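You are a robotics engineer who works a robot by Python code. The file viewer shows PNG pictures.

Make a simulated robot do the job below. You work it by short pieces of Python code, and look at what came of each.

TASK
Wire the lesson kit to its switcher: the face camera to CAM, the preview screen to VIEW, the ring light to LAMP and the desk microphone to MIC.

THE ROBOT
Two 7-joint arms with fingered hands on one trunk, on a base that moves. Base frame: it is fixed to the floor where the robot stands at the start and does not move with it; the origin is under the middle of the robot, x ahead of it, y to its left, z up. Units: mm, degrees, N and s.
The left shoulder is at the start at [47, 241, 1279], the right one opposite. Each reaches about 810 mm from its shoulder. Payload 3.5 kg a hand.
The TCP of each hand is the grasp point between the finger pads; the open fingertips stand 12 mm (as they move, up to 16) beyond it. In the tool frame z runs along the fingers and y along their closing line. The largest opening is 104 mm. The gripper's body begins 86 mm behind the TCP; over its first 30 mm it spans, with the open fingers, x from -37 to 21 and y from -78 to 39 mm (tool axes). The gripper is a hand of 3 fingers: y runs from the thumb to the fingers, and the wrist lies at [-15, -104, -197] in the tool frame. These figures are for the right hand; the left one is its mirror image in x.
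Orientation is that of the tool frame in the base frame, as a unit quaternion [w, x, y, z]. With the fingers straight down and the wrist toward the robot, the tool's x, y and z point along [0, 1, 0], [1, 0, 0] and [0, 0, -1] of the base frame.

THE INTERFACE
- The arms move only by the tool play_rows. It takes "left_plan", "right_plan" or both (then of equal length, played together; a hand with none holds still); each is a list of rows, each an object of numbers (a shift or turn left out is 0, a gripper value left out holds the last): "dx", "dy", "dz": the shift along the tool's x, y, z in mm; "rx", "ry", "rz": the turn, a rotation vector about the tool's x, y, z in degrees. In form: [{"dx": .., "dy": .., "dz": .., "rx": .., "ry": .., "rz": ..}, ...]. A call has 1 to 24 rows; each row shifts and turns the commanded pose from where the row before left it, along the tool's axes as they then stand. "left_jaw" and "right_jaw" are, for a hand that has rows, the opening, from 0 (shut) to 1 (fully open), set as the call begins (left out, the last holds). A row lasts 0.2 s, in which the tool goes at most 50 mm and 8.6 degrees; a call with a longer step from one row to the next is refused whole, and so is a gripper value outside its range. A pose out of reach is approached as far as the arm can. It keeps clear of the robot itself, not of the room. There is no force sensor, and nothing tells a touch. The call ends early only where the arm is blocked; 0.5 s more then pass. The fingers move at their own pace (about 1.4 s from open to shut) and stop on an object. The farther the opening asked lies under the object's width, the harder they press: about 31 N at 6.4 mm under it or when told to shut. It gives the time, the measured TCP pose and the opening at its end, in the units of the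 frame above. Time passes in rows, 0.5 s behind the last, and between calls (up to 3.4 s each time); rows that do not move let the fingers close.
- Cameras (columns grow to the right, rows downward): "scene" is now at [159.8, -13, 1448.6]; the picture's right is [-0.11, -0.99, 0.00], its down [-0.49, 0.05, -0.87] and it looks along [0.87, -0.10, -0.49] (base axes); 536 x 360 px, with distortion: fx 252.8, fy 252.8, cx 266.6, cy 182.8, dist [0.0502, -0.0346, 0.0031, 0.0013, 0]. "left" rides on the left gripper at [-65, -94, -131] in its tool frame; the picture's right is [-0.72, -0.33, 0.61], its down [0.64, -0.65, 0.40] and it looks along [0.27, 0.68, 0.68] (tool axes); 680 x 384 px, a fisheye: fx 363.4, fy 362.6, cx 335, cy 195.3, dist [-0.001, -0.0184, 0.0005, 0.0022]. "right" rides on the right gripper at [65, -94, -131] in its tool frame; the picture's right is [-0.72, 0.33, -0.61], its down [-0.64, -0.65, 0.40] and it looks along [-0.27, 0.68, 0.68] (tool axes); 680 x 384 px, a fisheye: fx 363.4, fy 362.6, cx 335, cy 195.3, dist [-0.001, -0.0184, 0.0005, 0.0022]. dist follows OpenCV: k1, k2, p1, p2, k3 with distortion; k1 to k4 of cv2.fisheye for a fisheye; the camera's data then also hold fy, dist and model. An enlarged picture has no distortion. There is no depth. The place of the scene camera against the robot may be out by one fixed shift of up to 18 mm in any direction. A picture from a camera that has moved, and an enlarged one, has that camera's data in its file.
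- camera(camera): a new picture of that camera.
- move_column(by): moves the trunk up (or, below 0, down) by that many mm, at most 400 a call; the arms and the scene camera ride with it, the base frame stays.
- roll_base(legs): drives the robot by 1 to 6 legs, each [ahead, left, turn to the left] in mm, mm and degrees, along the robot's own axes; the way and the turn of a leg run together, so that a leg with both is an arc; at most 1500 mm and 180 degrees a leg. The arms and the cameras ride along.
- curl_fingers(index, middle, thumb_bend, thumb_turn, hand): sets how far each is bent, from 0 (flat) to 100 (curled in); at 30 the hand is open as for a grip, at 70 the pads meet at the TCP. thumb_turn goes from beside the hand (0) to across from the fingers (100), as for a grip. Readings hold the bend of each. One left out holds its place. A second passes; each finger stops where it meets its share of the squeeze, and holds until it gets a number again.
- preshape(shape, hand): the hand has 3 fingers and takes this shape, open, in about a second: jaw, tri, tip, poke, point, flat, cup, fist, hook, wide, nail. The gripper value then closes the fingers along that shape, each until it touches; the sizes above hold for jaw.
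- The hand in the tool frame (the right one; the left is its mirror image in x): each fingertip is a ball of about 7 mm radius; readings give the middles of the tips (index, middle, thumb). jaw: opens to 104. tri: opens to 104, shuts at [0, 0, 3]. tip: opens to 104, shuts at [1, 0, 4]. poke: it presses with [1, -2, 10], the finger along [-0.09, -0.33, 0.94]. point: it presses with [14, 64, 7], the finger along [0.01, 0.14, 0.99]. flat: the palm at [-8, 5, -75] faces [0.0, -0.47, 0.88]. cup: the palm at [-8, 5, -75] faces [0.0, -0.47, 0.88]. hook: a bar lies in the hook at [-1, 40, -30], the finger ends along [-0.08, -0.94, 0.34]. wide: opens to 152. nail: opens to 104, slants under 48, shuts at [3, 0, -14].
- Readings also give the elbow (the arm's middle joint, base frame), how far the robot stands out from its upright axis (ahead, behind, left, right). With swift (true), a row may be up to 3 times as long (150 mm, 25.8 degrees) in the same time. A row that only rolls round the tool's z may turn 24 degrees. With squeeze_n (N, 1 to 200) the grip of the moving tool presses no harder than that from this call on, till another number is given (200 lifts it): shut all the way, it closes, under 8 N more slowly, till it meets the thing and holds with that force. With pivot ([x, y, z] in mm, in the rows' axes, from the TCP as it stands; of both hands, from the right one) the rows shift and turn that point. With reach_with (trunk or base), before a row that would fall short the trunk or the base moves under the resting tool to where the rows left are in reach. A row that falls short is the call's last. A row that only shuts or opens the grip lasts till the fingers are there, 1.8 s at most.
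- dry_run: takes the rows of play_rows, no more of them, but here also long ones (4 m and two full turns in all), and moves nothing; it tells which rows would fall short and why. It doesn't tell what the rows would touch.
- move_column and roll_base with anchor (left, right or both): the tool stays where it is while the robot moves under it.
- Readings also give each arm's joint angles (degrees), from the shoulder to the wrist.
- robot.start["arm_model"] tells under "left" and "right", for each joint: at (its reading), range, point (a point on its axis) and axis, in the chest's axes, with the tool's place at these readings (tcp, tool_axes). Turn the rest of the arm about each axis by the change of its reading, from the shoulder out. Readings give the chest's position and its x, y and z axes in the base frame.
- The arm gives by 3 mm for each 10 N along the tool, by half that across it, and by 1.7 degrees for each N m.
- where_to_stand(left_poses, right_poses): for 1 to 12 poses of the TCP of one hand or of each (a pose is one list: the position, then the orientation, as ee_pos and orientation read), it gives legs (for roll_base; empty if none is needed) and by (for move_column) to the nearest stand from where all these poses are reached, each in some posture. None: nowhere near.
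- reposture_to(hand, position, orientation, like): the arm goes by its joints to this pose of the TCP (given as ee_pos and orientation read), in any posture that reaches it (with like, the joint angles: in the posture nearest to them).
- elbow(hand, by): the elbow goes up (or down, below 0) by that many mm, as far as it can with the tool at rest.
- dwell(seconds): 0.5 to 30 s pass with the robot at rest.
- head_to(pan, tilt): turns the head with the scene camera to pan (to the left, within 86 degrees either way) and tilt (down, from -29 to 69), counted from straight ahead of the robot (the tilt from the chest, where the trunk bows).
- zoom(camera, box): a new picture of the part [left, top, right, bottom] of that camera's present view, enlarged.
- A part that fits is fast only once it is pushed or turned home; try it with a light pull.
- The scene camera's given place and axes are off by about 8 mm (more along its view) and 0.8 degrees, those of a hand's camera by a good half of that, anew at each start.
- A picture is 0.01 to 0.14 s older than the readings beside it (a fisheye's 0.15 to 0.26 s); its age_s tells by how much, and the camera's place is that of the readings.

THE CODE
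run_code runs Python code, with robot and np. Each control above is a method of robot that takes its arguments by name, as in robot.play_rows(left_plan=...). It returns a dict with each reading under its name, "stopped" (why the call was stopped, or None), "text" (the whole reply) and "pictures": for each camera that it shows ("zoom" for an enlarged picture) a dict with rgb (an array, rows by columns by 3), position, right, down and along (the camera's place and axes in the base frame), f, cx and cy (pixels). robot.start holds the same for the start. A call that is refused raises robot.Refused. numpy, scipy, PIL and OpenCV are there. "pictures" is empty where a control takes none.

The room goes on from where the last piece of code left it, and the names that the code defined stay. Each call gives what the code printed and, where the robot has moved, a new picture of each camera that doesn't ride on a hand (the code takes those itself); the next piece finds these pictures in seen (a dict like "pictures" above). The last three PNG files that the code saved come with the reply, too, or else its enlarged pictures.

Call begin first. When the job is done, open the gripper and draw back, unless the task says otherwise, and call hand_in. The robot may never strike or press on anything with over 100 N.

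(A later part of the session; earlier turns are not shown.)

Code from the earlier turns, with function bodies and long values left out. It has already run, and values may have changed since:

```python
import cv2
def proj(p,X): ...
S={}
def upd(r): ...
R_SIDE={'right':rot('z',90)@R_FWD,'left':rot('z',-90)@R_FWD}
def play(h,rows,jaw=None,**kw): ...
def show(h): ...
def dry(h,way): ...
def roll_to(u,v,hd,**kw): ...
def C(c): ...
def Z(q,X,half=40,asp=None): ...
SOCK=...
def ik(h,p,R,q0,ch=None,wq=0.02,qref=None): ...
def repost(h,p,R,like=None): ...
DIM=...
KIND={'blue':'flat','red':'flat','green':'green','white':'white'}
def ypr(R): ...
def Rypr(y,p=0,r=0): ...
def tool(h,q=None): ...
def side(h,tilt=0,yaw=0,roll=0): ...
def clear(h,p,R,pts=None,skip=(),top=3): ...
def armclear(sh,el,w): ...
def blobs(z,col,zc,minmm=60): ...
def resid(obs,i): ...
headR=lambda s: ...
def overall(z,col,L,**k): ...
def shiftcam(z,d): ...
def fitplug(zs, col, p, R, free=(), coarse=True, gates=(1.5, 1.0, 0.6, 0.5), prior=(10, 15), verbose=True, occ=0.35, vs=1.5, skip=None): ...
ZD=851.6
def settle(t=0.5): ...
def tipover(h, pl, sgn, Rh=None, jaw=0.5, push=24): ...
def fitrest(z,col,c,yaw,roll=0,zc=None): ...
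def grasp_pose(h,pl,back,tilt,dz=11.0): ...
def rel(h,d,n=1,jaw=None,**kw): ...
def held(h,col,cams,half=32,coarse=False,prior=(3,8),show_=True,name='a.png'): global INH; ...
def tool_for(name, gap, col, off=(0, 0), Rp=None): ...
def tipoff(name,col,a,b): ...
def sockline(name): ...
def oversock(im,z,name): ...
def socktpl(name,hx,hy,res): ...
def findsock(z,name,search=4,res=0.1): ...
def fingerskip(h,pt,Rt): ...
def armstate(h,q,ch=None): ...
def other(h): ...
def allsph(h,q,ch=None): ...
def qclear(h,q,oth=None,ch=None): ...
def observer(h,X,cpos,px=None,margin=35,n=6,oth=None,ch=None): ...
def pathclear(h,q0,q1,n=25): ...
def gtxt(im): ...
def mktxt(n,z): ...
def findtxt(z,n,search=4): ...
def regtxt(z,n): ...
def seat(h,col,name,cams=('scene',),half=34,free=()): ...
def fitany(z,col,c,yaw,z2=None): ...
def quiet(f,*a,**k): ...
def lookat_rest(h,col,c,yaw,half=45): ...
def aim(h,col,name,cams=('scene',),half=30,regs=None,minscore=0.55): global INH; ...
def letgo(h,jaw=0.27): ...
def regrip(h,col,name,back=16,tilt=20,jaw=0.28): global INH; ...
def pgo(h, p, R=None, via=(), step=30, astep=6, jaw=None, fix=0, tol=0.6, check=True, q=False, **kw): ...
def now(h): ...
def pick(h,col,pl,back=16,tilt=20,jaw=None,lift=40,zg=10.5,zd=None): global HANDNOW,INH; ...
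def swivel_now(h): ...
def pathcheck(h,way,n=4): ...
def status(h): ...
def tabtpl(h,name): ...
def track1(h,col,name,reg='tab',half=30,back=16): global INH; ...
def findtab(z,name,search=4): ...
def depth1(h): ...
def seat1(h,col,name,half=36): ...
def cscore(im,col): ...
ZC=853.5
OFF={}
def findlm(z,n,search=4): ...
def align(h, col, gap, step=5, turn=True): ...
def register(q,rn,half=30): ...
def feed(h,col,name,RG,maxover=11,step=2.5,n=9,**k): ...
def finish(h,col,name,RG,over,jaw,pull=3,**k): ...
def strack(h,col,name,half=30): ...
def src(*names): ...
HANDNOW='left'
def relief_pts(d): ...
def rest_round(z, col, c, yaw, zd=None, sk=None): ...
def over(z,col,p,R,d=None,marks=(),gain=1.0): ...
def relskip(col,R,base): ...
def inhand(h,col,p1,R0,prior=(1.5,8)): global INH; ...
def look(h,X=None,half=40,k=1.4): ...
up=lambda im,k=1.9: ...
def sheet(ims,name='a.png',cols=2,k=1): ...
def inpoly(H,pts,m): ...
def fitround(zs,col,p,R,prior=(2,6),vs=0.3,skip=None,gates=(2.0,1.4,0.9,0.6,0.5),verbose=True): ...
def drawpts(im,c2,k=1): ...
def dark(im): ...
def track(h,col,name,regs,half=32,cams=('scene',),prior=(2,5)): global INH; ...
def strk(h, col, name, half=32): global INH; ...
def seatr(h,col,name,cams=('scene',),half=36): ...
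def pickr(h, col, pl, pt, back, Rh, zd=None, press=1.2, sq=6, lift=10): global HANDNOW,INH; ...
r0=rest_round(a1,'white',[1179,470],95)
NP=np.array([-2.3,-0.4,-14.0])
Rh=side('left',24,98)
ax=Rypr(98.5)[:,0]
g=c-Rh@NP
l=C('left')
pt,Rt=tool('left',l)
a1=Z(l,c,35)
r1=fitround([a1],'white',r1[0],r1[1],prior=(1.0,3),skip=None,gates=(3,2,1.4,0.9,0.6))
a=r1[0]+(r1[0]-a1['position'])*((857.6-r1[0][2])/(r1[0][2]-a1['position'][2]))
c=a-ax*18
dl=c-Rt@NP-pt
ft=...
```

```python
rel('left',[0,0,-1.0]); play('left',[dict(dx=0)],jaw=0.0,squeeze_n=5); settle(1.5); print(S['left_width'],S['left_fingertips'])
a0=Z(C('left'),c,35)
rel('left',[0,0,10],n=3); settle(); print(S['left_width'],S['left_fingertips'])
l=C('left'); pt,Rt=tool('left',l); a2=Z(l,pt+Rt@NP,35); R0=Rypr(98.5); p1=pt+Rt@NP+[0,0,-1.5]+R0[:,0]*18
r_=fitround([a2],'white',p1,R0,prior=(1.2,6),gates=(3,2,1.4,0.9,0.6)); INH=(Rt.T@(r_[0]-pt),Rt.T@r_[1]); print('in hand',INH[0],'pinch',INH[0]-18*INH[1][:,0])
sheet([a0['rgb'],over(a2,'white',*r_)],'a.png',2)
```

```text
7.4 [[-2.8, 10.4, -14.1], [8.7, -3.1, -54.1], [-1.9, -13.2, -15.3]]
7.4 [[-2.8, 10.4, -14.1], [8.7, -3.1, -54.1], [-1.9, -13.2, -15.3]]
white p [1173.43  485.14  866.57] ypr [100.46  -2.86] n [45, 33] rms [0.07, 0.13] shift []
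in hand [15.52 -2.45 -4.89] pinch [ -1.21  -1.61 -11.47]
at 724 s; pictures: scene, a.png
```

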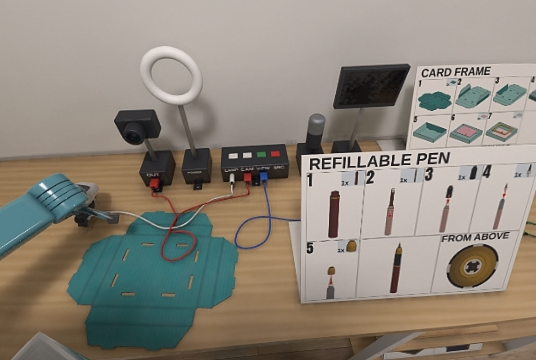

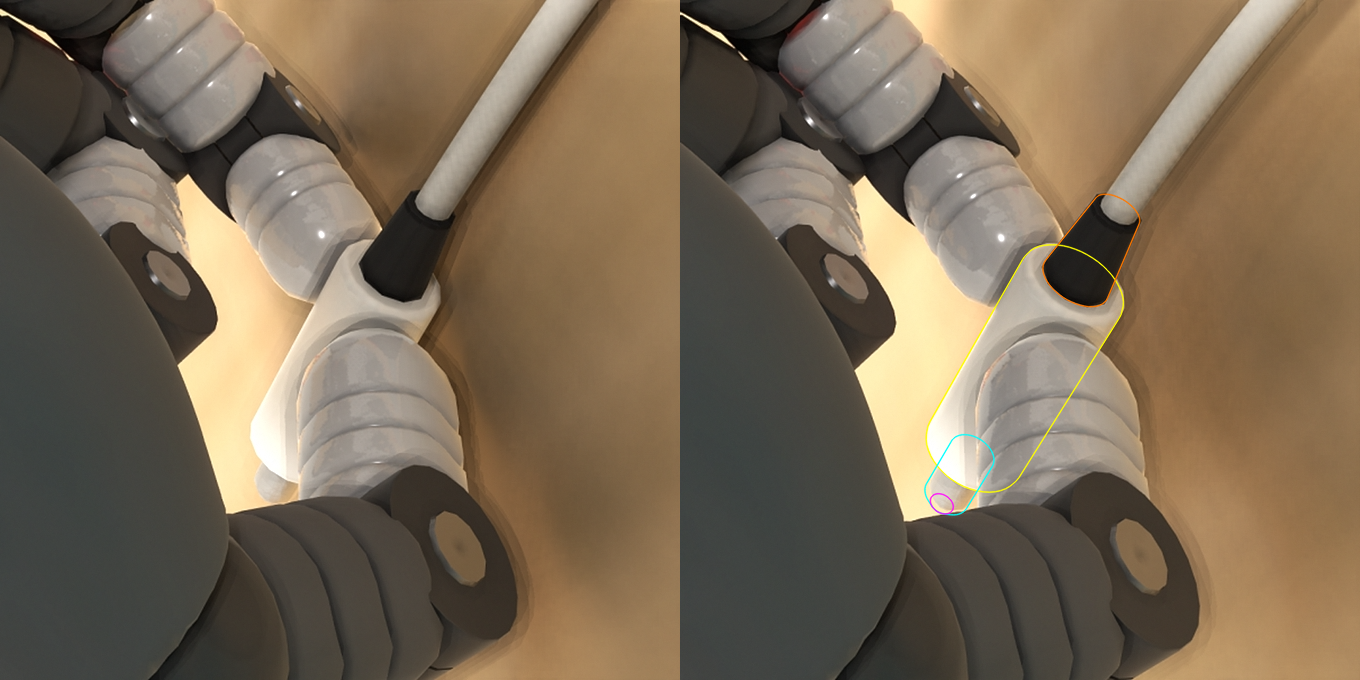

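```python
PINCHZ=-14.0
def fingerskip_nail(h,pt,Rt):
    ft=np.array(S[h+'_fingertips']); i,t=ft[0],ft[2]
    ch=[(t,8),(t+[0,-20,-7],8.5)],[(t+[0,-24,-9],11),(t+[-3,-30,-40],12),(np.array([-8,-30,-90]),18)]
    sp=[]
    for c in ch:
        for (a,r0),(b,r1) in zip(c[:-1],c[1:]):
            for s in np.linspace(0,1,7): sp.append((pt+Rt@(a+(b-a)*s),r0+(r1-r0)*s))
    def skip(z,pts,pc):
        dp=np.linalg.norm(pc-z['position']); out=np.zeros(len(pts),bool)
        for X,r in sp:
            d=np.linalg.norm(X-z['position'])
            if d<dp-6: out|=np.linalg.norm(pts-proj(z,X),axis=1)<r*z['f']/d
        return out
    return skip
_fs0=fingerskip
def fingerskip(h,pt,Rt): return fingerskip_nail(h,pt,Rt) if S[h+'_shape']=='nail' else _fs0(h,pt,Rt)
def inhand(h,col,back=18,prior=(1.0,5)):
    global INH
    l=C(h); pt,Rt=tool(h,l); p1=pt+Rt@INH[0]; R0=Rt@INH[1]; a2=Z(l,p1-R0[:,0]*12,35)
    r_=fitround([a2],col,p1,R0,prior=prior,skip=fingerskip(h,pt,Rt),verbose=False,gates=(3,2,1.4,0.9,0.6))
    INH=(Rt.T@(r_[0]-pt),Rt.T@r_[1]); print('in hand',INH[0],'pinch',INH[0]-back*INH[1][:,0],'axis',INH[1][:,0],'w',S[h+'_width'],S[h+'_fingertips'][::2]); return over(a2,col,*r_)
ims=[inhand('left','white')]
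for sq in(9,14):
    play('left',[dict(dx=0)]*3,jaw=0.0,squeeze_n=sq); settle(1.5); ims.append(inhand('left','white'))
sheet(ims,'a.png',3)
```

```text
in hand [15.42 -2.22 -4.67] pinch [ -1.26  -1.52 -11.39] axis [ 0.93 -0.04  0.37] w 7.4 [[-2.8, 10.4, -14.1], [-1.9, -13.2, -15.3]]
in hand [15.34 -1.88 -4.57] pinch [ -1.37  -1.66 -11.25] axis [ 0.93 -0.01  0.37] w 6.5 [[-3.9, 10.8, -12.3], [-1.9, -13.2, -15.3]]
in hand [15.28 -1.83 -4.27] pinch [ -1.42  -1.25 -10.98] axis [ 0.93 -0.03  0.37] w 6.6 [[-2.4, 9.4, -13.1], [-3.2, -13.3, -14.6]]
at 729 s; pictures: scene, a.png
```

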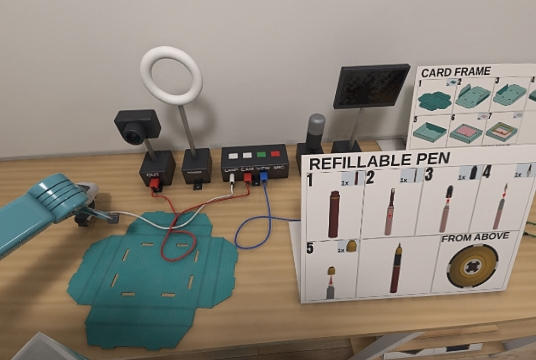

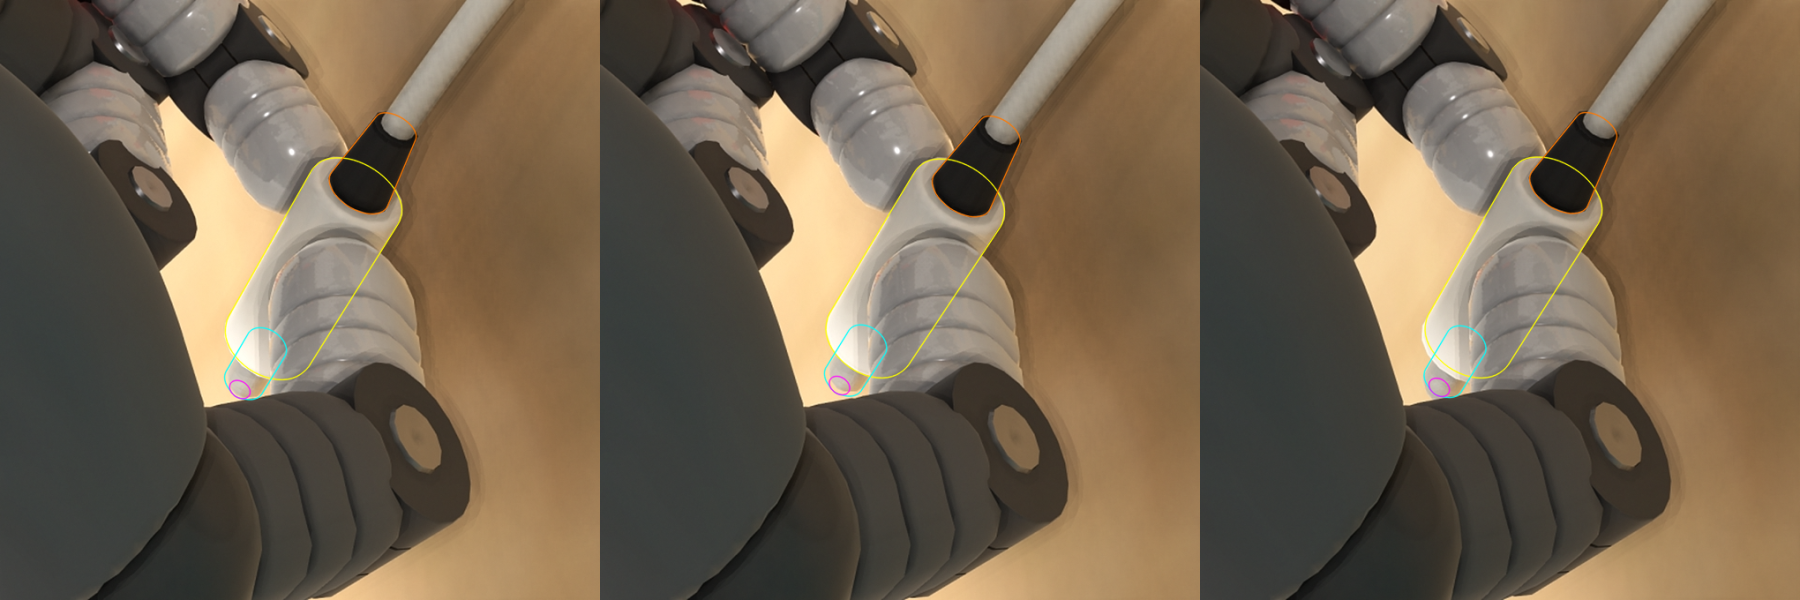

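```python
play('left',[dict(dx=0)],jaw=0.0,squeeze_n=11)
p,R=tool_for('POWER',30,'white'); print(p,ypr(R@R_SIDE['left'].T))
way=[(np.array([1160,455,895.]),side('left',18,95)),(np.array([1100,390,900.]),side('left',10,70)),(np.array([1085,290,900.]),side('left',10,35)),(np.array([1140,220,895.]),side('left',18,5)),(p+[-8,0,6],R)]
pathcheck('left',way,2); print(dry('left',way))
```

```text
[1215.8   205.21  870.84] [ -1.67 -21.89   0.  ]
[1168.  464.  875.] [(81, 'desk', 'palm'), (102, 'cambox', 'palm')] L 377 [161, 170, 178, 179, 169, 111, 79]
[1160.  455.  895.] [(102, 'desk', 'palm'), (105, 'lens', 'palm')] L 358 [178, 186, 194, 199, 180, 115, 79]
[1130.  422.  898.] [(105, 'desk', 'palm'), (109, 'lens', 'palm')] L 329 [211, 221, 217, 206, 186, 130, 85]
[1100.  390.  900.] [(108, 'desk', 'palm'), (125, 'lens', 'palm')] L 309 [231, 228, 217, 209, 190, 142, 93]
[1092.  340.  900.] [(108, 'desk', 'palm'), (131, 'lens', 'palm')] L 302 [231, 228, 220, 209, 189, 142, 97]
[1085.  290.  900.] [(108, 'desk', 'palm'), (145, 'lens', 'palm')] L 302 [216, 224, 220, 209, 188, 137, 97]
[1112.  255.  898.] [(105, 'desk', 'palm'), (139, 'lens', 'palm')] L 327 [181, 187, 193, 199, 176, 117, 86]
[1140.  220.  895.] [(102, 'desk', 'palm'), (120, 'lens', 'flange')] L 356 [146, 149, 153, 157, 161, 104, 78]
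[1174.  213.  886.] [(89, 'lens', 'flange'), (92, 'desk', 'palm')] L 389 [114, 116, 119, 123, 127, 104, 79]
[1208.  205.  877.] [(59, 'lens', 'flange'), (64, 'lens', 'wrist')] L 423 [81, 83, 86, 89, 93, 96, 86]
every row is in reach
left fingertips at the last pose, as now bent (base frame): [[1212.0, -108.0, 891.0], [1210.0, -96.0, 936.0], [1218.0, -87.0, 891.0]]
at 729 s; pictures: scene
```

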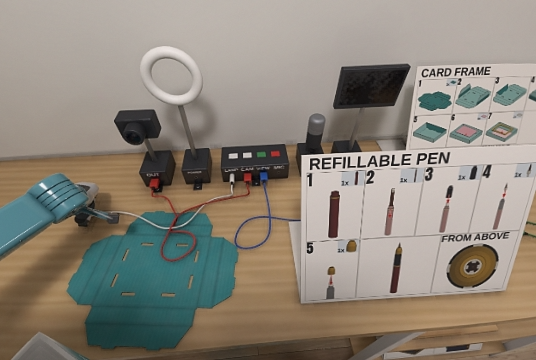

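```python
pgo('left',way[3][0],way[3][1],via=way[:3],step=14,astep=4); status('left'); i0=inhand('left','white')
q=C('scene'); z=Z(q,[1140,220,855],130); sheet(look('left')+[up(z['rgb'])],'a.png',1)
```

```text
left at [1139.71  219.24  896.19] err [ 0.29  0.76 -1.19] [ 0.44  0.15 -0.03] w 6.6 elbow [ 946.  524. 1226.] q [-17.  82. -13. 116.  68. -22. -31.]
clear [(104, 'desk', 'palm'), (120, 'lens', 'flange'), (125, 'lens', 'palm'), (132, 'lampbox', 'palm')] swivel 75
in hand [15.52 -1.36 -5.55] pinch [ -1.37  -1.91 -11.75] axis [0.94 0.03 0.34] w 6.6 [[-4.2, 9.3, -12.9], [-1.8, -13.9, -15.7]]
at 736 s; pictures: scene, a.png
```

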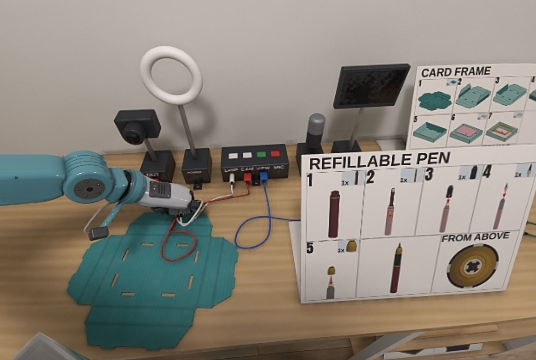

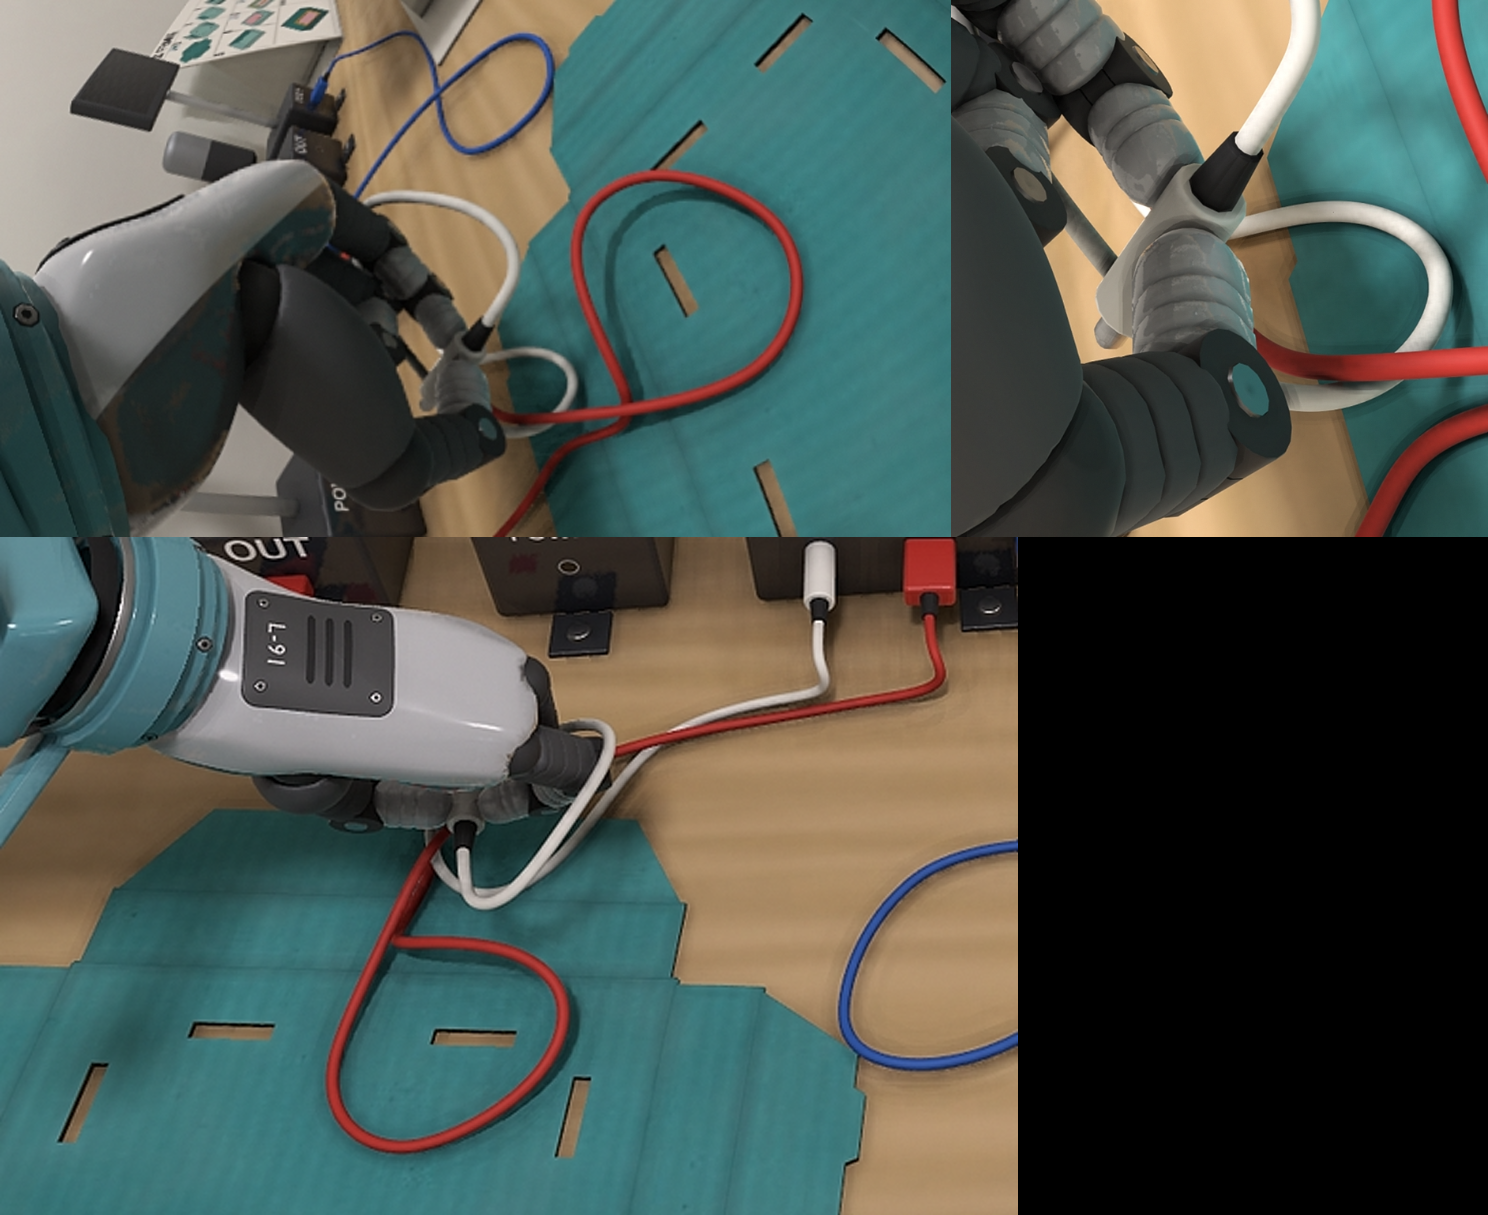

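```python
way=[(np.array([1110,235,960.]),side('left',10,15)),(np.array([1090,250,1040.]),side('left',0,20))]
pathcheck('left',way,2); pgo('left',way[-1][0],way[-1][1],via=way[:-1],step=14,astep=4); status('left'); i0=inhand('left','white')
q=C('scene'); z=Z(q,[1150,200,900],150); sheet(look('left')+[up(z['rgb'])],'a.png',1)
```

```text
[1125.  227.  928.] [(130, 'lens', 'flange'), (133, 'lens', 'palm')] L 330 [171, 173, 175, 177, 178, 105, 76]
[1110.  235.  960.] [(141, 'lens', 'palm'), (146, 'lens', 'flange')] L 307 [198, 200, 200, 200, 189, 108, 76]
[1100.  242. 1000.] [(145, 'lens', 'palm'), (161, 'lens', 'flange')] L 298 [206, 214, 222, 220, 205, 117, 85]
[1090.  250. 1040.] [(156, 'lens', 'palm'), (165, 'ring', 'palm')] L 295 [217, 225, 230, 225, 224, 133, 100]
left at [1091.18  251.1  1039.65] err [-1.18 -1.1   0.35] [-0.25  0.1  -0.1 ] w 6.5 elbow [ 957.  406. 1490.] q [-10. 141. -38. 131.  59.  21.  33.]
clear [(154, 'lens', 'palm'), (163, 'ring', 'palm'), (170, 'facecam', 'palm'), (171, 'pole', 'palm')] swivel 19
in hand [15.95 -1.08 -6.17] pinch [ -1.32  -1.4  -11.25] axis [0.96 0.02 0.28] w 6.5 [[-4.2, 9.3, -12.9], [-1.8, -13.9, -15.7]]
at 739 s; pictures: scene, a.png
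```

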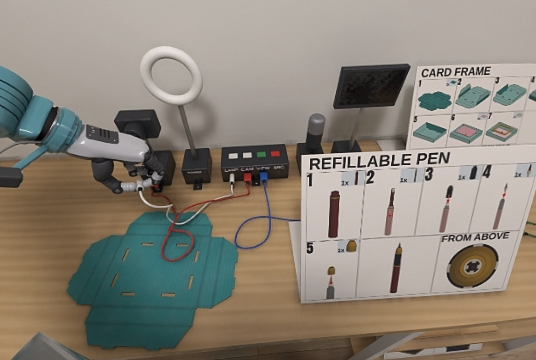

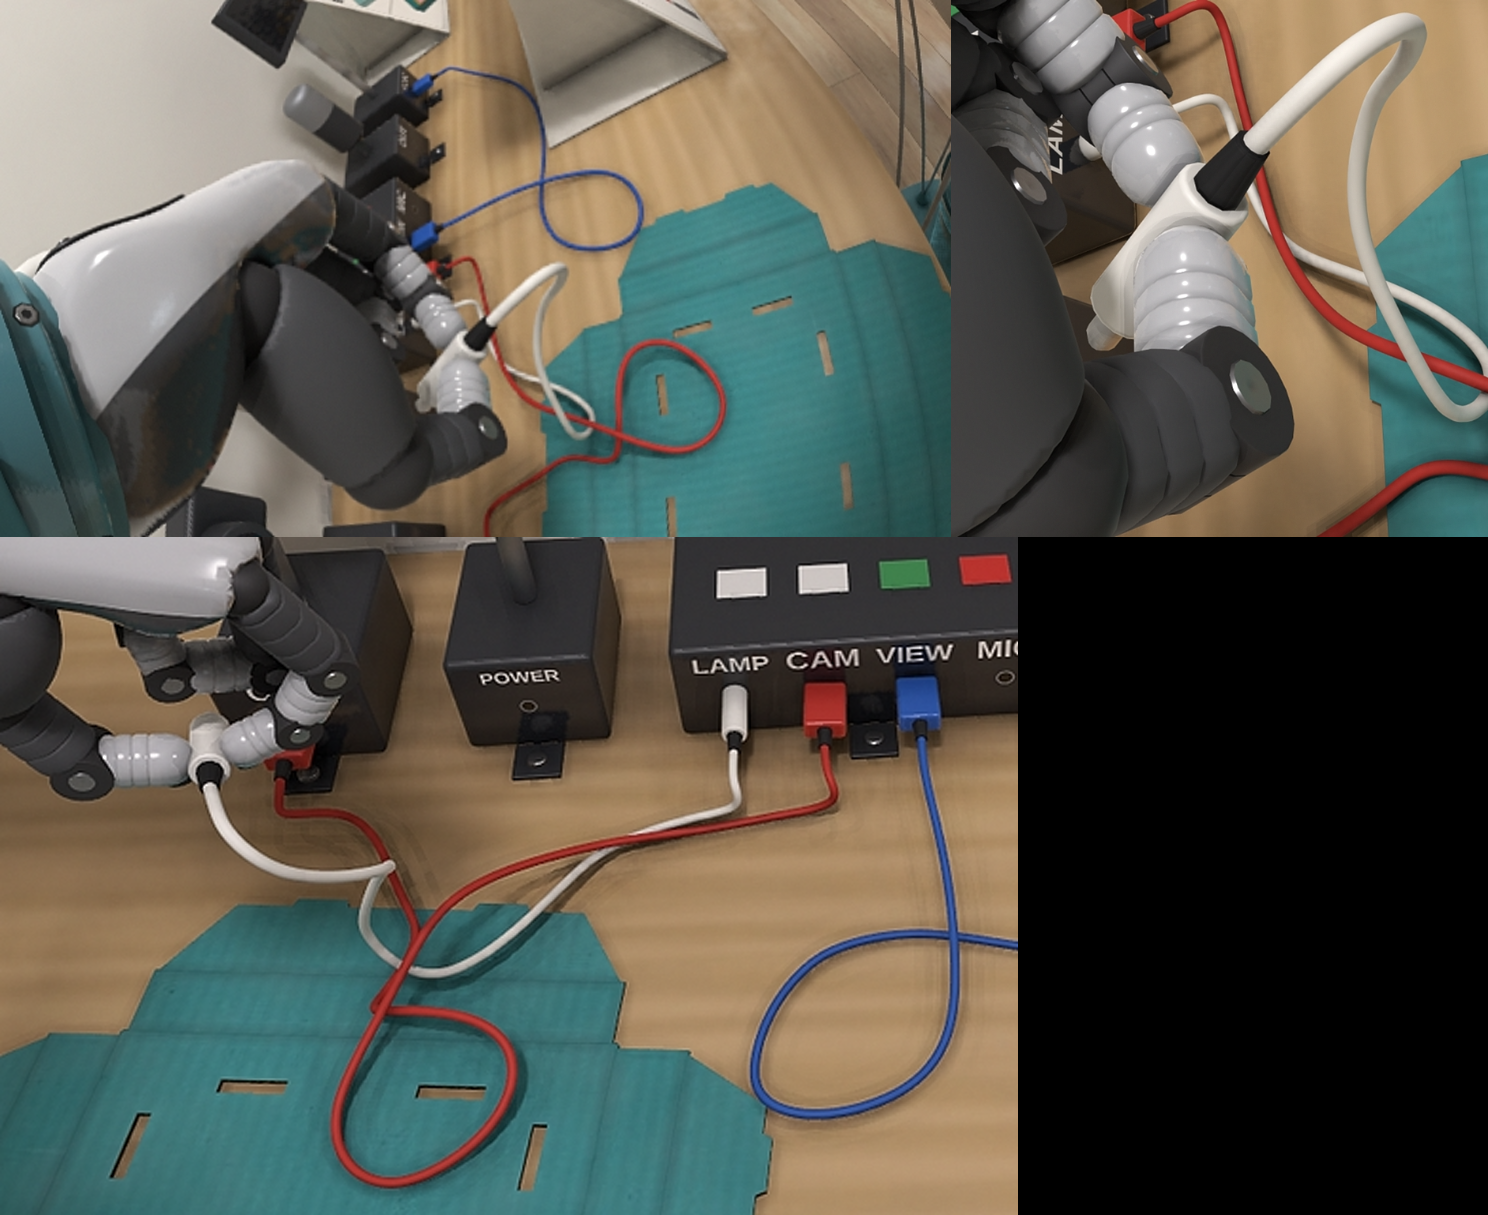

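```python
way=[(np.array([1075,310,970.]),side('left',5,30)),(np.array([1045,350,885.]),side('left',15,25))]
pathcheck('left',way,2); print(dry('left',way))
pgo('left',way[-1][0],way[-1][1],via=way[:-1],step=14,astep=4); status('left'); i0=inhand('left','white')
q=C('scene'); z=Z(q,[1120,250,870],150); sheet(look('left')+[up(z['rgb'])],'a.png',1)
```

```text
[1084.  280. 1005.] [(144, 'lens', 'palm'), (167, 'facecam', 'palm')] L 288 [238, 248, 236, 217, 210, 119, 85]
[1075.  310.  970.] [(147, 'lens', 'palm'), (175, 'facecam', 'palm')] L 288 [246, 253, 223, 217, 206, 122, 77]
[1060.  330.  928.] [(136, 'desk', 'palm'), (170, 'lens', 'palm')] L 295 [251, 256, 214, 224, 204, 140, 85]
[1045.  350.  885.] [(93, 'desk', 'palm'), (133, 'desk', 'flange')] L 311 [214, 211, 203, 193, 180, 144, 99]
every row is in reach
left fingertips at the last pose, as now bent (base frame): [[1092.0, 69.0, 896.0], [1091.0, 80.0, 942.0], [1089.0, 91.0, 899.0]]
left at [1044.48  347.47  884.31] err [0.52 2.53 0.69] [-0.11 -0.25  0.13] w 6.5 elbow [ 838.  565. 1284.] q [  80.  114. -131.  127.   17.   -9.   21.]
clear [(92, 'desk', 'palm'), (133, 'desk', 'flange'), (137, 'desk', 'cam'), (180, 'desk', 'wrist')] swivel 51
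in hand [15.75 -1.16 -6.32] pinch [ -1.44  -1.74 -11.61] axis [0.96 0.03 0.29] w 6.5 [[-4.2, 9.3, -12.9], [-1.8, -13.9, -15.7]]
at 743 s; pictures: scene, a.png
```

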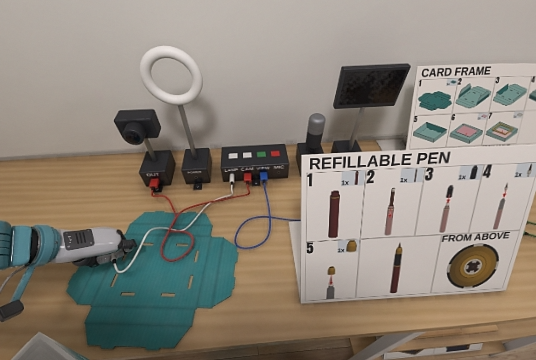

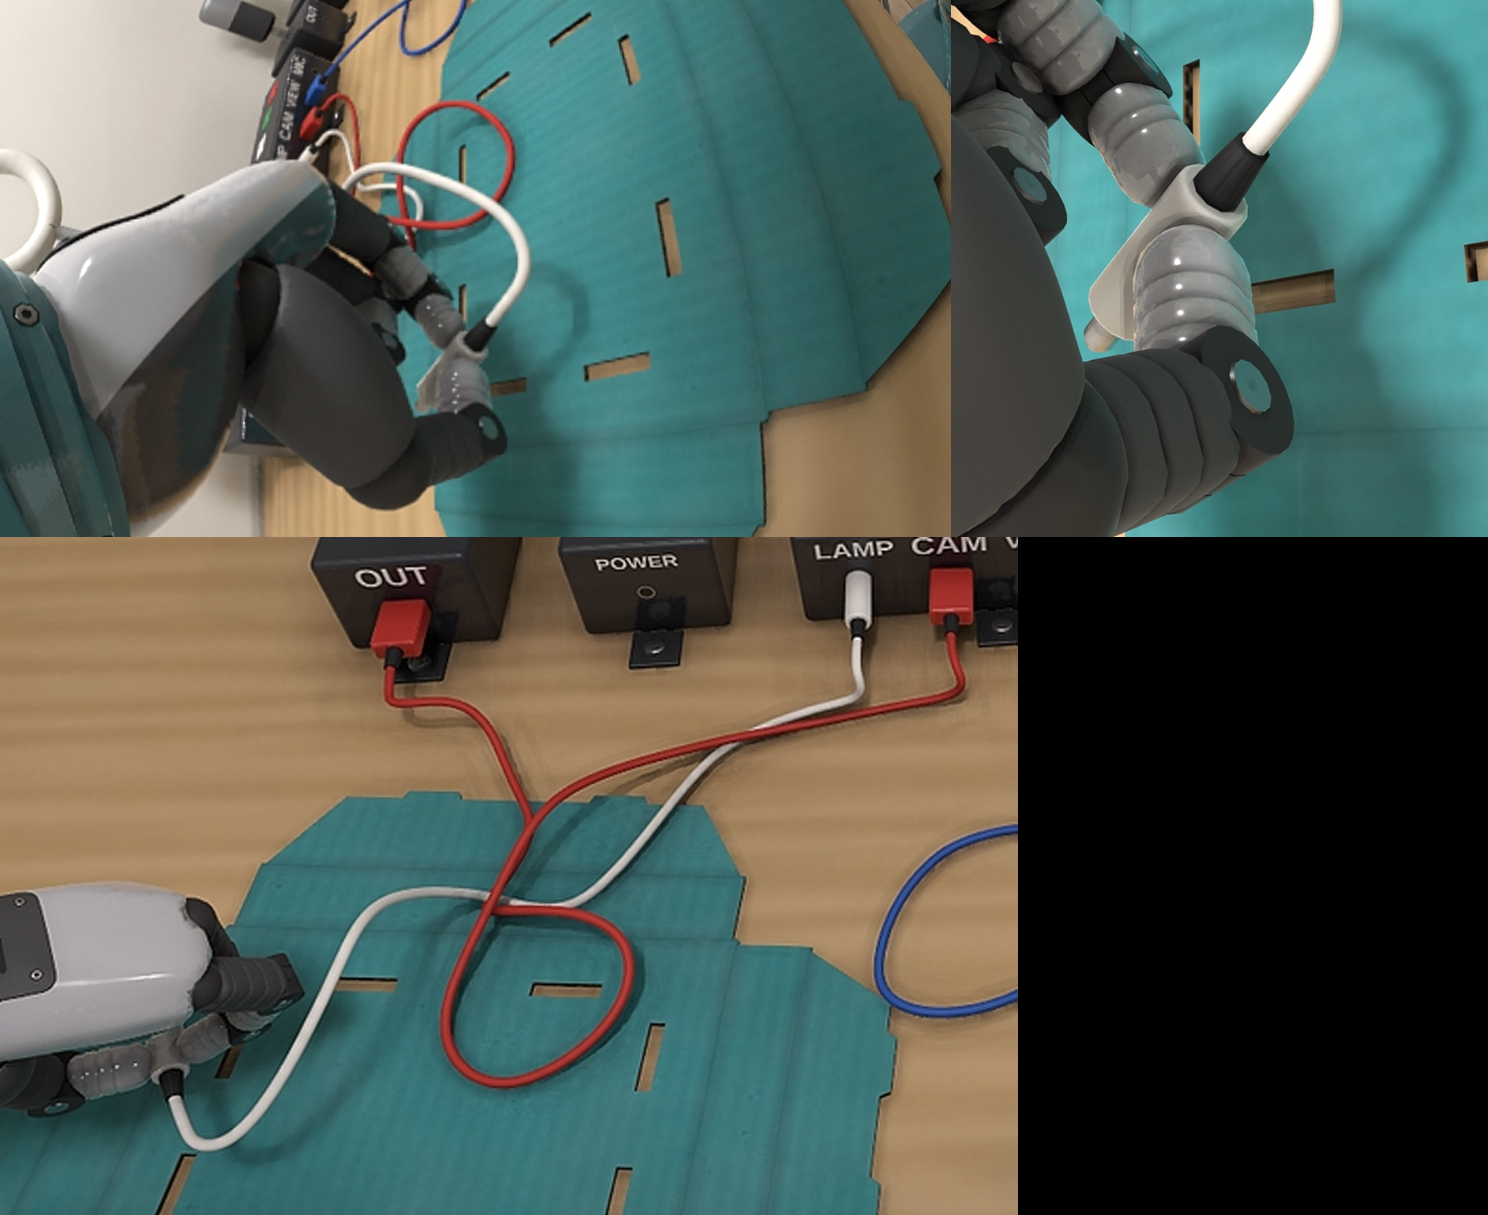

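```python
R=side('left',17,35); pf=np.array([1062,385,ZC+6.5]); p=pf-R@INH[0]; print(p)
pathcheck('left',[(p+[0,0,12],R),(p,R)],1)
pgo('left',p,R,via=[(p+[0,0,12],R)],step=8,astep=4); play('left',[dict(dx=0)],jaw=0.24); settle(1)
rel('left',[0,0,30],n=4); settle(1); status('left')
q=C('scene'); z=Z(q,[1120,270,870],150); sheet(look('left')+[up(z['rgb'])],'a.png',1)
```

```text
[1051.84  376.46  849.35]
[1052.  376.  861.] [(68, 'desk', 'palm'), (109, 'desk', 'cam')] L 326 [188, 186, 179, 169, 159, 135, 103]
[1052.  376.  849.] [(56, 'desk', 'palm'), (97, 'desk', 'cam')] L 334 [176, 174, 167, 158, 148, 129, 105]
left at [1051.73  377.94  850.09] err [ 0.11 -1.48 -0.74] [0.03 0.3  0.04] w 6.5 elbow [ 826.  568. 1254.] q [  95.  116. -147.  121.  -15.  -13.   53.]
clear [(88, 'desk', 'palm'), (127, 'desk', 'cam'), (128, 'desk', 'flange'), (174, 'desk', 'wrist')] swivel 50
at 750 s; pictures: scene, a.png
```

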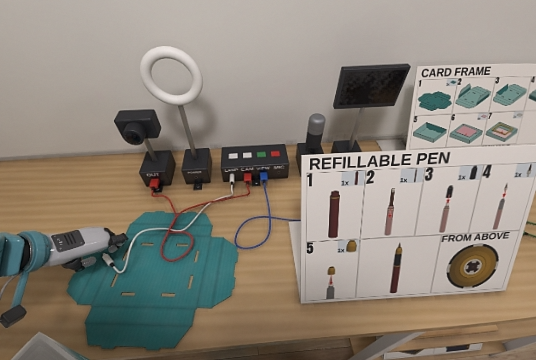

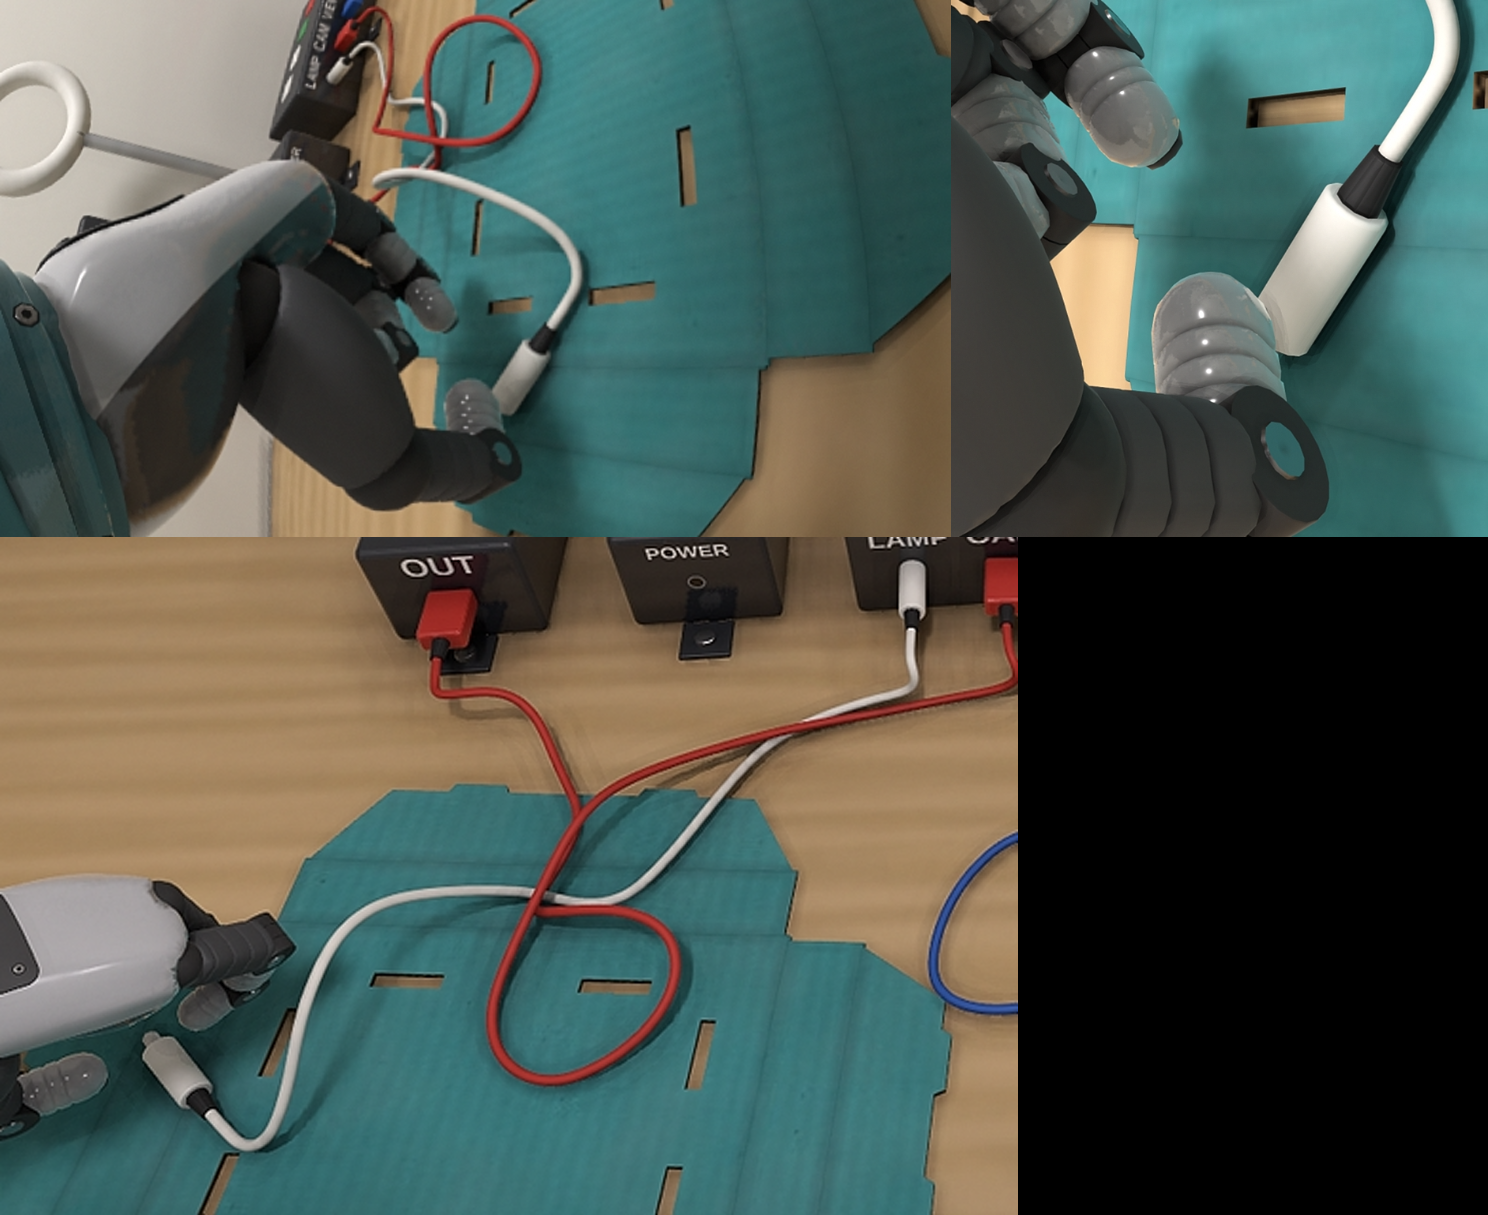

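```python
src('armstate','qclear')
pgo('left',[1080,370,960],side('left',15,35),step=15); q0=np.array(S['left_joint angles'])
p1=np.array([1080,370,960.]); R1=side('left',15,35)
for qi in([-35,53,24,111,15,-62,34],[-50,60,30,125,60,-40,-10]):
    q1,e,pts=ik('left',p1,R1,qi); print(q1.round(),e,pts[3].round(),pathclear('left',q0,q1,13))
    for t in np.linspace(0,1,7):
        p_,R_,pts=armstate('left',q0+(q1-q0)*t); print('   ',p_.round(),pts[3].round())
```

```text
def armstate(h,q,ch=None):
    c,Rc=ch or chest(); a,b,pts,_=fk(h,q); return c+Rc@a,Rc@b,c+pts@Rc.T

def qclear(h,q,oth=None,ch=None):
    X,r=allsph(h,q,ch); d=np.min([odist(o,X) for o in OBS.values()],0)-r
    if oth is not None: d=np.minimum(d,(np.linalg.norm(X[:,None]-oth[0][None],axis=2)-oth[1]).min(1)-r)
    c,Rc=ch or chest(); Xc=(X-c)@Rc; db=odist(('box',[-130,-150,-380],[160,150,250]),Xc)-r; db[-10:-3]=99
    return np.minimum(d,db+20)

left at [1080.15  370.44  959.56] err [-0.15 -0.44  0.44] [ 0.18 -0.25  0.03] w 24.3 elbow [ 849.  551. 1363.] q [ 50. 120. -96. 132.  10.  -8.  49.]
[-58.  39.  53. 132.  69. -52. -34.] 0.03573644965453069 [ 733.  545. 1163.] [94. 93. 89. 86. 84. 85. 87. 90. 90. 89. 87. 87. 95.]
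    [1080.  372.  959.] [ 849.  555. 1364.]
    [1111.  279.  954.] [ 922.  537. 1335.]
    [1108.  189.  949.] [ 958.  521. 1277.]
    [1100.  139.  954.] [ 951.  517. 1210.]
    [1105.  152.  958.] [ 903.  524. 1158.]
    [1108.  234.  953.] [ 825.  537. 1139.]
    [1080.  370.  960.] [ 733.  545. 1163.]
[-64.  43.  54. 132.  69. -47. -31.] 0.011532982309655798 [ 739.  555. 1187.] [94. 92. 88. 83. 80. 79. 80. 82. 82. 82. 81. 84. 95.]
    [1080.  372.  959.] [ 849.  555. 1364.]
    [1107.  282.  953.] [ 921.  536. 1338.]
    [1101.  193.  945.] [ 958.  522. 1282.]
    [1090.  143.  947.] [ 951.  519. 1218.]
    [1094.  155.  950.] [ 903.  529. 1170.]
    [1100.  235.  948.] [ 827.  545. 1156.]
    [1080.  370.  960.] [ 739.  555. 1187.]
at 752 s; pictures: scene
```

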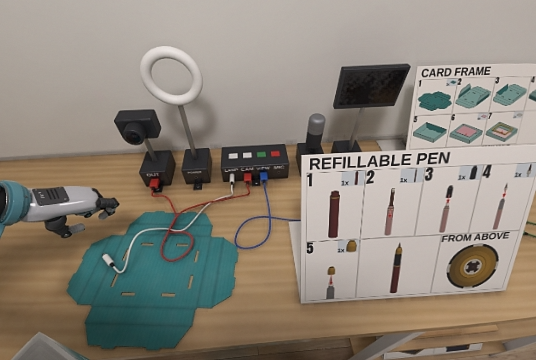

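```python
p1=np.array([1110,230,950.]); R1=side('left',15,30); q1,e,pts=ik('left',p1,R1,[-10,45,15,125,50,-60,-30]); print(q1.round(),e,pts[3].round()); pc=pathclear('left',q0,q1,13); print(pc)
if pc.min()>50:
    repost('left',p1,R1,q1); roll_to(585,84,-30,anchor='left'); status('left'); show('left')
```

```text
[-21.  40.  21. 135.  44. -71. -19.] 0.004540522925908726 [ 827.  482. 1065.]
[ 94.  94.  93.  93.  95.  98. 103. 108. 110. 110. 106.  98.  85.]
left tcp [1109.15  231.61  950.  ] y [ 0.5  -0.87  0.  ] z [ 0.22  0.13 -0.97] w 24.3 elbow [ 822.97  484.07 1067.3 ] wrist [1025.34  304.06 1143.85] q [-22.1, 40.3, 21.2, 135.2, 44.6, -70.5, -18.5]
base [584.13  84.11] hd -30.1 chest [ 606.94   70.87 1280.1 ] bow 4.3 out [433.0, 260.0, 529.0, 479.0] travel [-375.0, 379.0]
clear [(149, 'lens', 'palm'), (158, 'desk', 'palm'), (166, 'facecam', 'palm'), (167, 'pole', 'palm')] swivel 126
left tcp [1109.56  231.2   949.8 ] y [ 0.5  -0.87  0.01] z [ 0.23  0.12 -0.97] w 24.3 elbow [ 817.63  477.54 1071.2 ] wrist [1025.63  304.02 1143.46] q [-14.1, 44.1, 17.7, 126.4, 47.7, -69.4, -20.2]
at 758 s; pictures: scene
```

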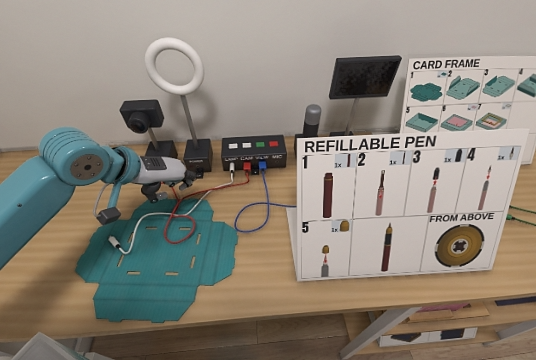

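```python
q=C('scene'); print(register(q,'MIC'),register(q,'T:VIEW'),register(q,'POWER')); off,mx,ok=register(q,'T:CAM'); print(off,mx)
if ok: OFF['scene']=off
_csA=cscore
def cscore(im,col):
    sc=_csA(im,col)
    if col=='white':
        f=cv2.GaussianBlur(im.astype(np.float32),(0,0),0.7); r,g,b=f[...,0],f[...,1],f[...,2]; s=r+g+b+40
        sc=sc*np.clip((0.14-(g-r)/s)/0.12,0,1)
    return sc
z=shiftcam(Z(q,[1052,378,859],35),-OFF['scene']); r0=rest_round(z,'white',[1051,378],33,zd=ZC)
def nail_pose(pl,back,tilt,zd,dyaw=0):
    yaw=ypr(pl[1])[0]; Rh=side('left',tilt,yaw+dyaw); c=pl[0]-Rypr(yaw)[:,0]*back; c[2]=zd+7; return c-Rh@NP,Rh,c
g,Rh,c=nail_pose(r0,18,27,ZC); way=[(g+[15,-30,60],Rh),(g+[0,0,16],Rh)]; pathcheck('left',way,2)
pgo('left',way[-1][0],Rh,via=way[:1],step=14,astep=5,jaw=0.22); status('left')
l=C('left'); pt,Rt=tool('left',l); a1=Z(l,c,35); r1=fitround([a1],'white',*r0,prior=(1.0,3),skip=fingerskip('left',pt,Rt),gates=(3,2,1.4,0.9,0.6))
sheet([up(over(z,'white',*r0)),over(a1,'white',*r1)],'a.png',2)
```

```text
(array([0.09, 0.59, 0.01]), 0.9630453586578369, True) (array([0.14, 0.39, 0.13]), 0.9835109710693359, True) (array([-0.09,  0.57,  0.08]), 0.9630656242370605, True)
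[0.12 0.55 0.14] 0.983450710773468
white rest [1060.63  388.26  859.5 ] 44.7
[1089.  291.  929.] [(135, 'desk', 'palm'), (153, 'lens', 'palm')] L 294 [249, 251, 242, 231, 199, 145, 112]
[1069.  351.  909.] [(112, 'desk', 'palm'), (136, 'desk', 'cam')] L 290 [226, 223, 215, 204, 190, 148, 134]
[1062.  366.  887.] [(90, 'desk', 'palm'), (114, 'desk', 'cam')] L 306 [203, 201, 193, 183, 173, 149, 131]
[1054.  381.  865.] [(68, 'desk', 'palm'), (92, 'desk', 'cam')] L 323 [181, 179, 172, 163, 153, 138, 123]
left at [1054.5   381.49  864.9 ] err [-0.41 -0.26  0.17] [0.12 0.16 0.09] w 23.3 elbow [ 661.  485. 1085.] q [-44.  26.  32. 124.  33. -42. -30.]
clear [(68, 'desk', 'palm'), (92, 'desk', 'cam'), (106, 'desk', 'flange'), (145, 'cab', 'cam')] swivel 112
white p [1060.36  388.93  858.92] ypr [44.44  0.02] n [75, 16] rms [0.03, 0.09] shift []
at 761 s; pictures: scene, a.png
```

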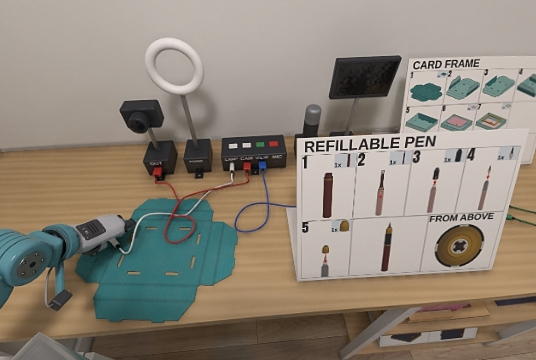

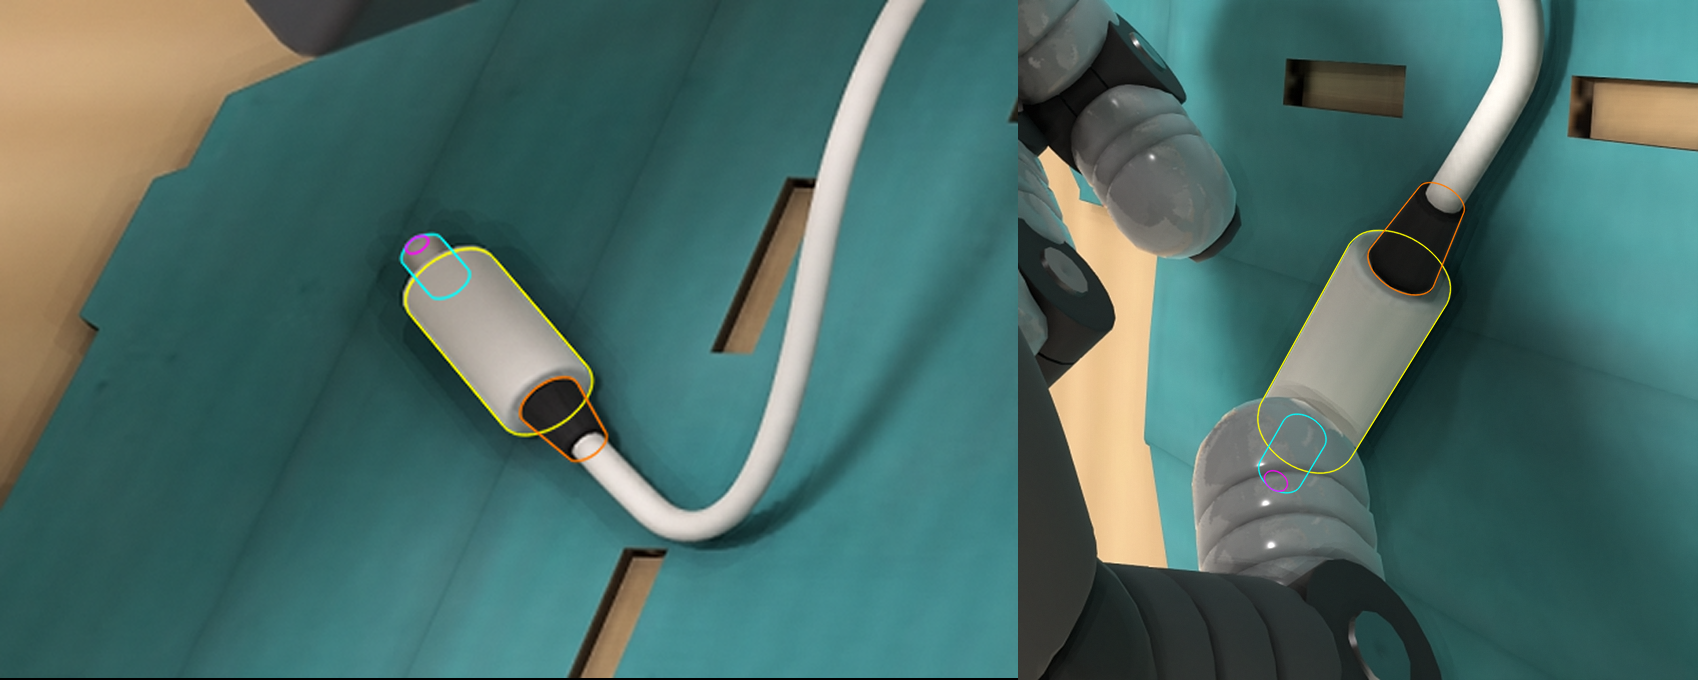

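```python
def picknail(h,col,r1,a1,pt,Rt,back,zd,press=1.8,lift=10,sq=12):
    global INH,HANDNOW
    HANDNOW=h; d=DIM[KIND[col]]; np_=NP*([1,1,1] if h=='left' else [-1,1,1]); zc=zd+d['D']/2; yaw=ypr(r1[1])[0]; ax=Rypr(yaw)[:,0]
    a=r1[0]+(r1[0]-a1['position'])*((zc-r1[0][2])/(r1[0][2]-a1['position'][2])); c=a-ax*back; c[2]=zd+7; dl=c-Rt@np_-pt; print('move',dl)
    rel(h,[dl[0],dl[1],dl[2]*0.5],n=3); settle(); rel(h,[0,0,dl[2]*0.5-press],n=5); settle()
    p_,R_=now(h); ft=np.array(S[h+'_fingertips']); print('tips over surface',(p_+R_@ft[0])[2]-zd,(p_+R_@ft[2])[2]-zd); a0=Z(C(h),c,38)
    play(h,[dict(dx=0)],jaw=0.0,squeeze_n=5); settle(1.5); print(S[h+'_width'],S[h+'_fingertips'])
    rel(h,[0,0,lift],n=3); settle(); play(h,[dict(dx=0)]*3,jaw=0.0,squeeze_n=sq); settle(1)
    pt,Rt=tool(h); R0=Rypr(yaw); INH=(np_+Rt.T@(np.array([0,0,d['D']/2-8.5])+R0[:,0]*back),Rt.T@R0)
    sheet([a0['rgb'],inhand(h,col,back)],'a.png',2)
picknail('left','white',r1,a1,pt,Rt,18,ZC)
```

```text
move [ -1.31   0.23 -15.42]
tips over surface 4.899611964186306 7.263984705083772
8.7 [[-2.3, 9.5, -14.2], [8.1, -3.0, -56.4], [-2.7, -13.1, -15.9]]
in hand [12.69 -2.04 -3.75] pinch [ -3.3   -1.83 -12.03] axis [ 0.89 -0.01  0.46] w 7.2 [[-3.6, 10.6, -13.2], [-1.8, -12.9, -15.0]]
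at 770 s; pictures: scene, a.png
```

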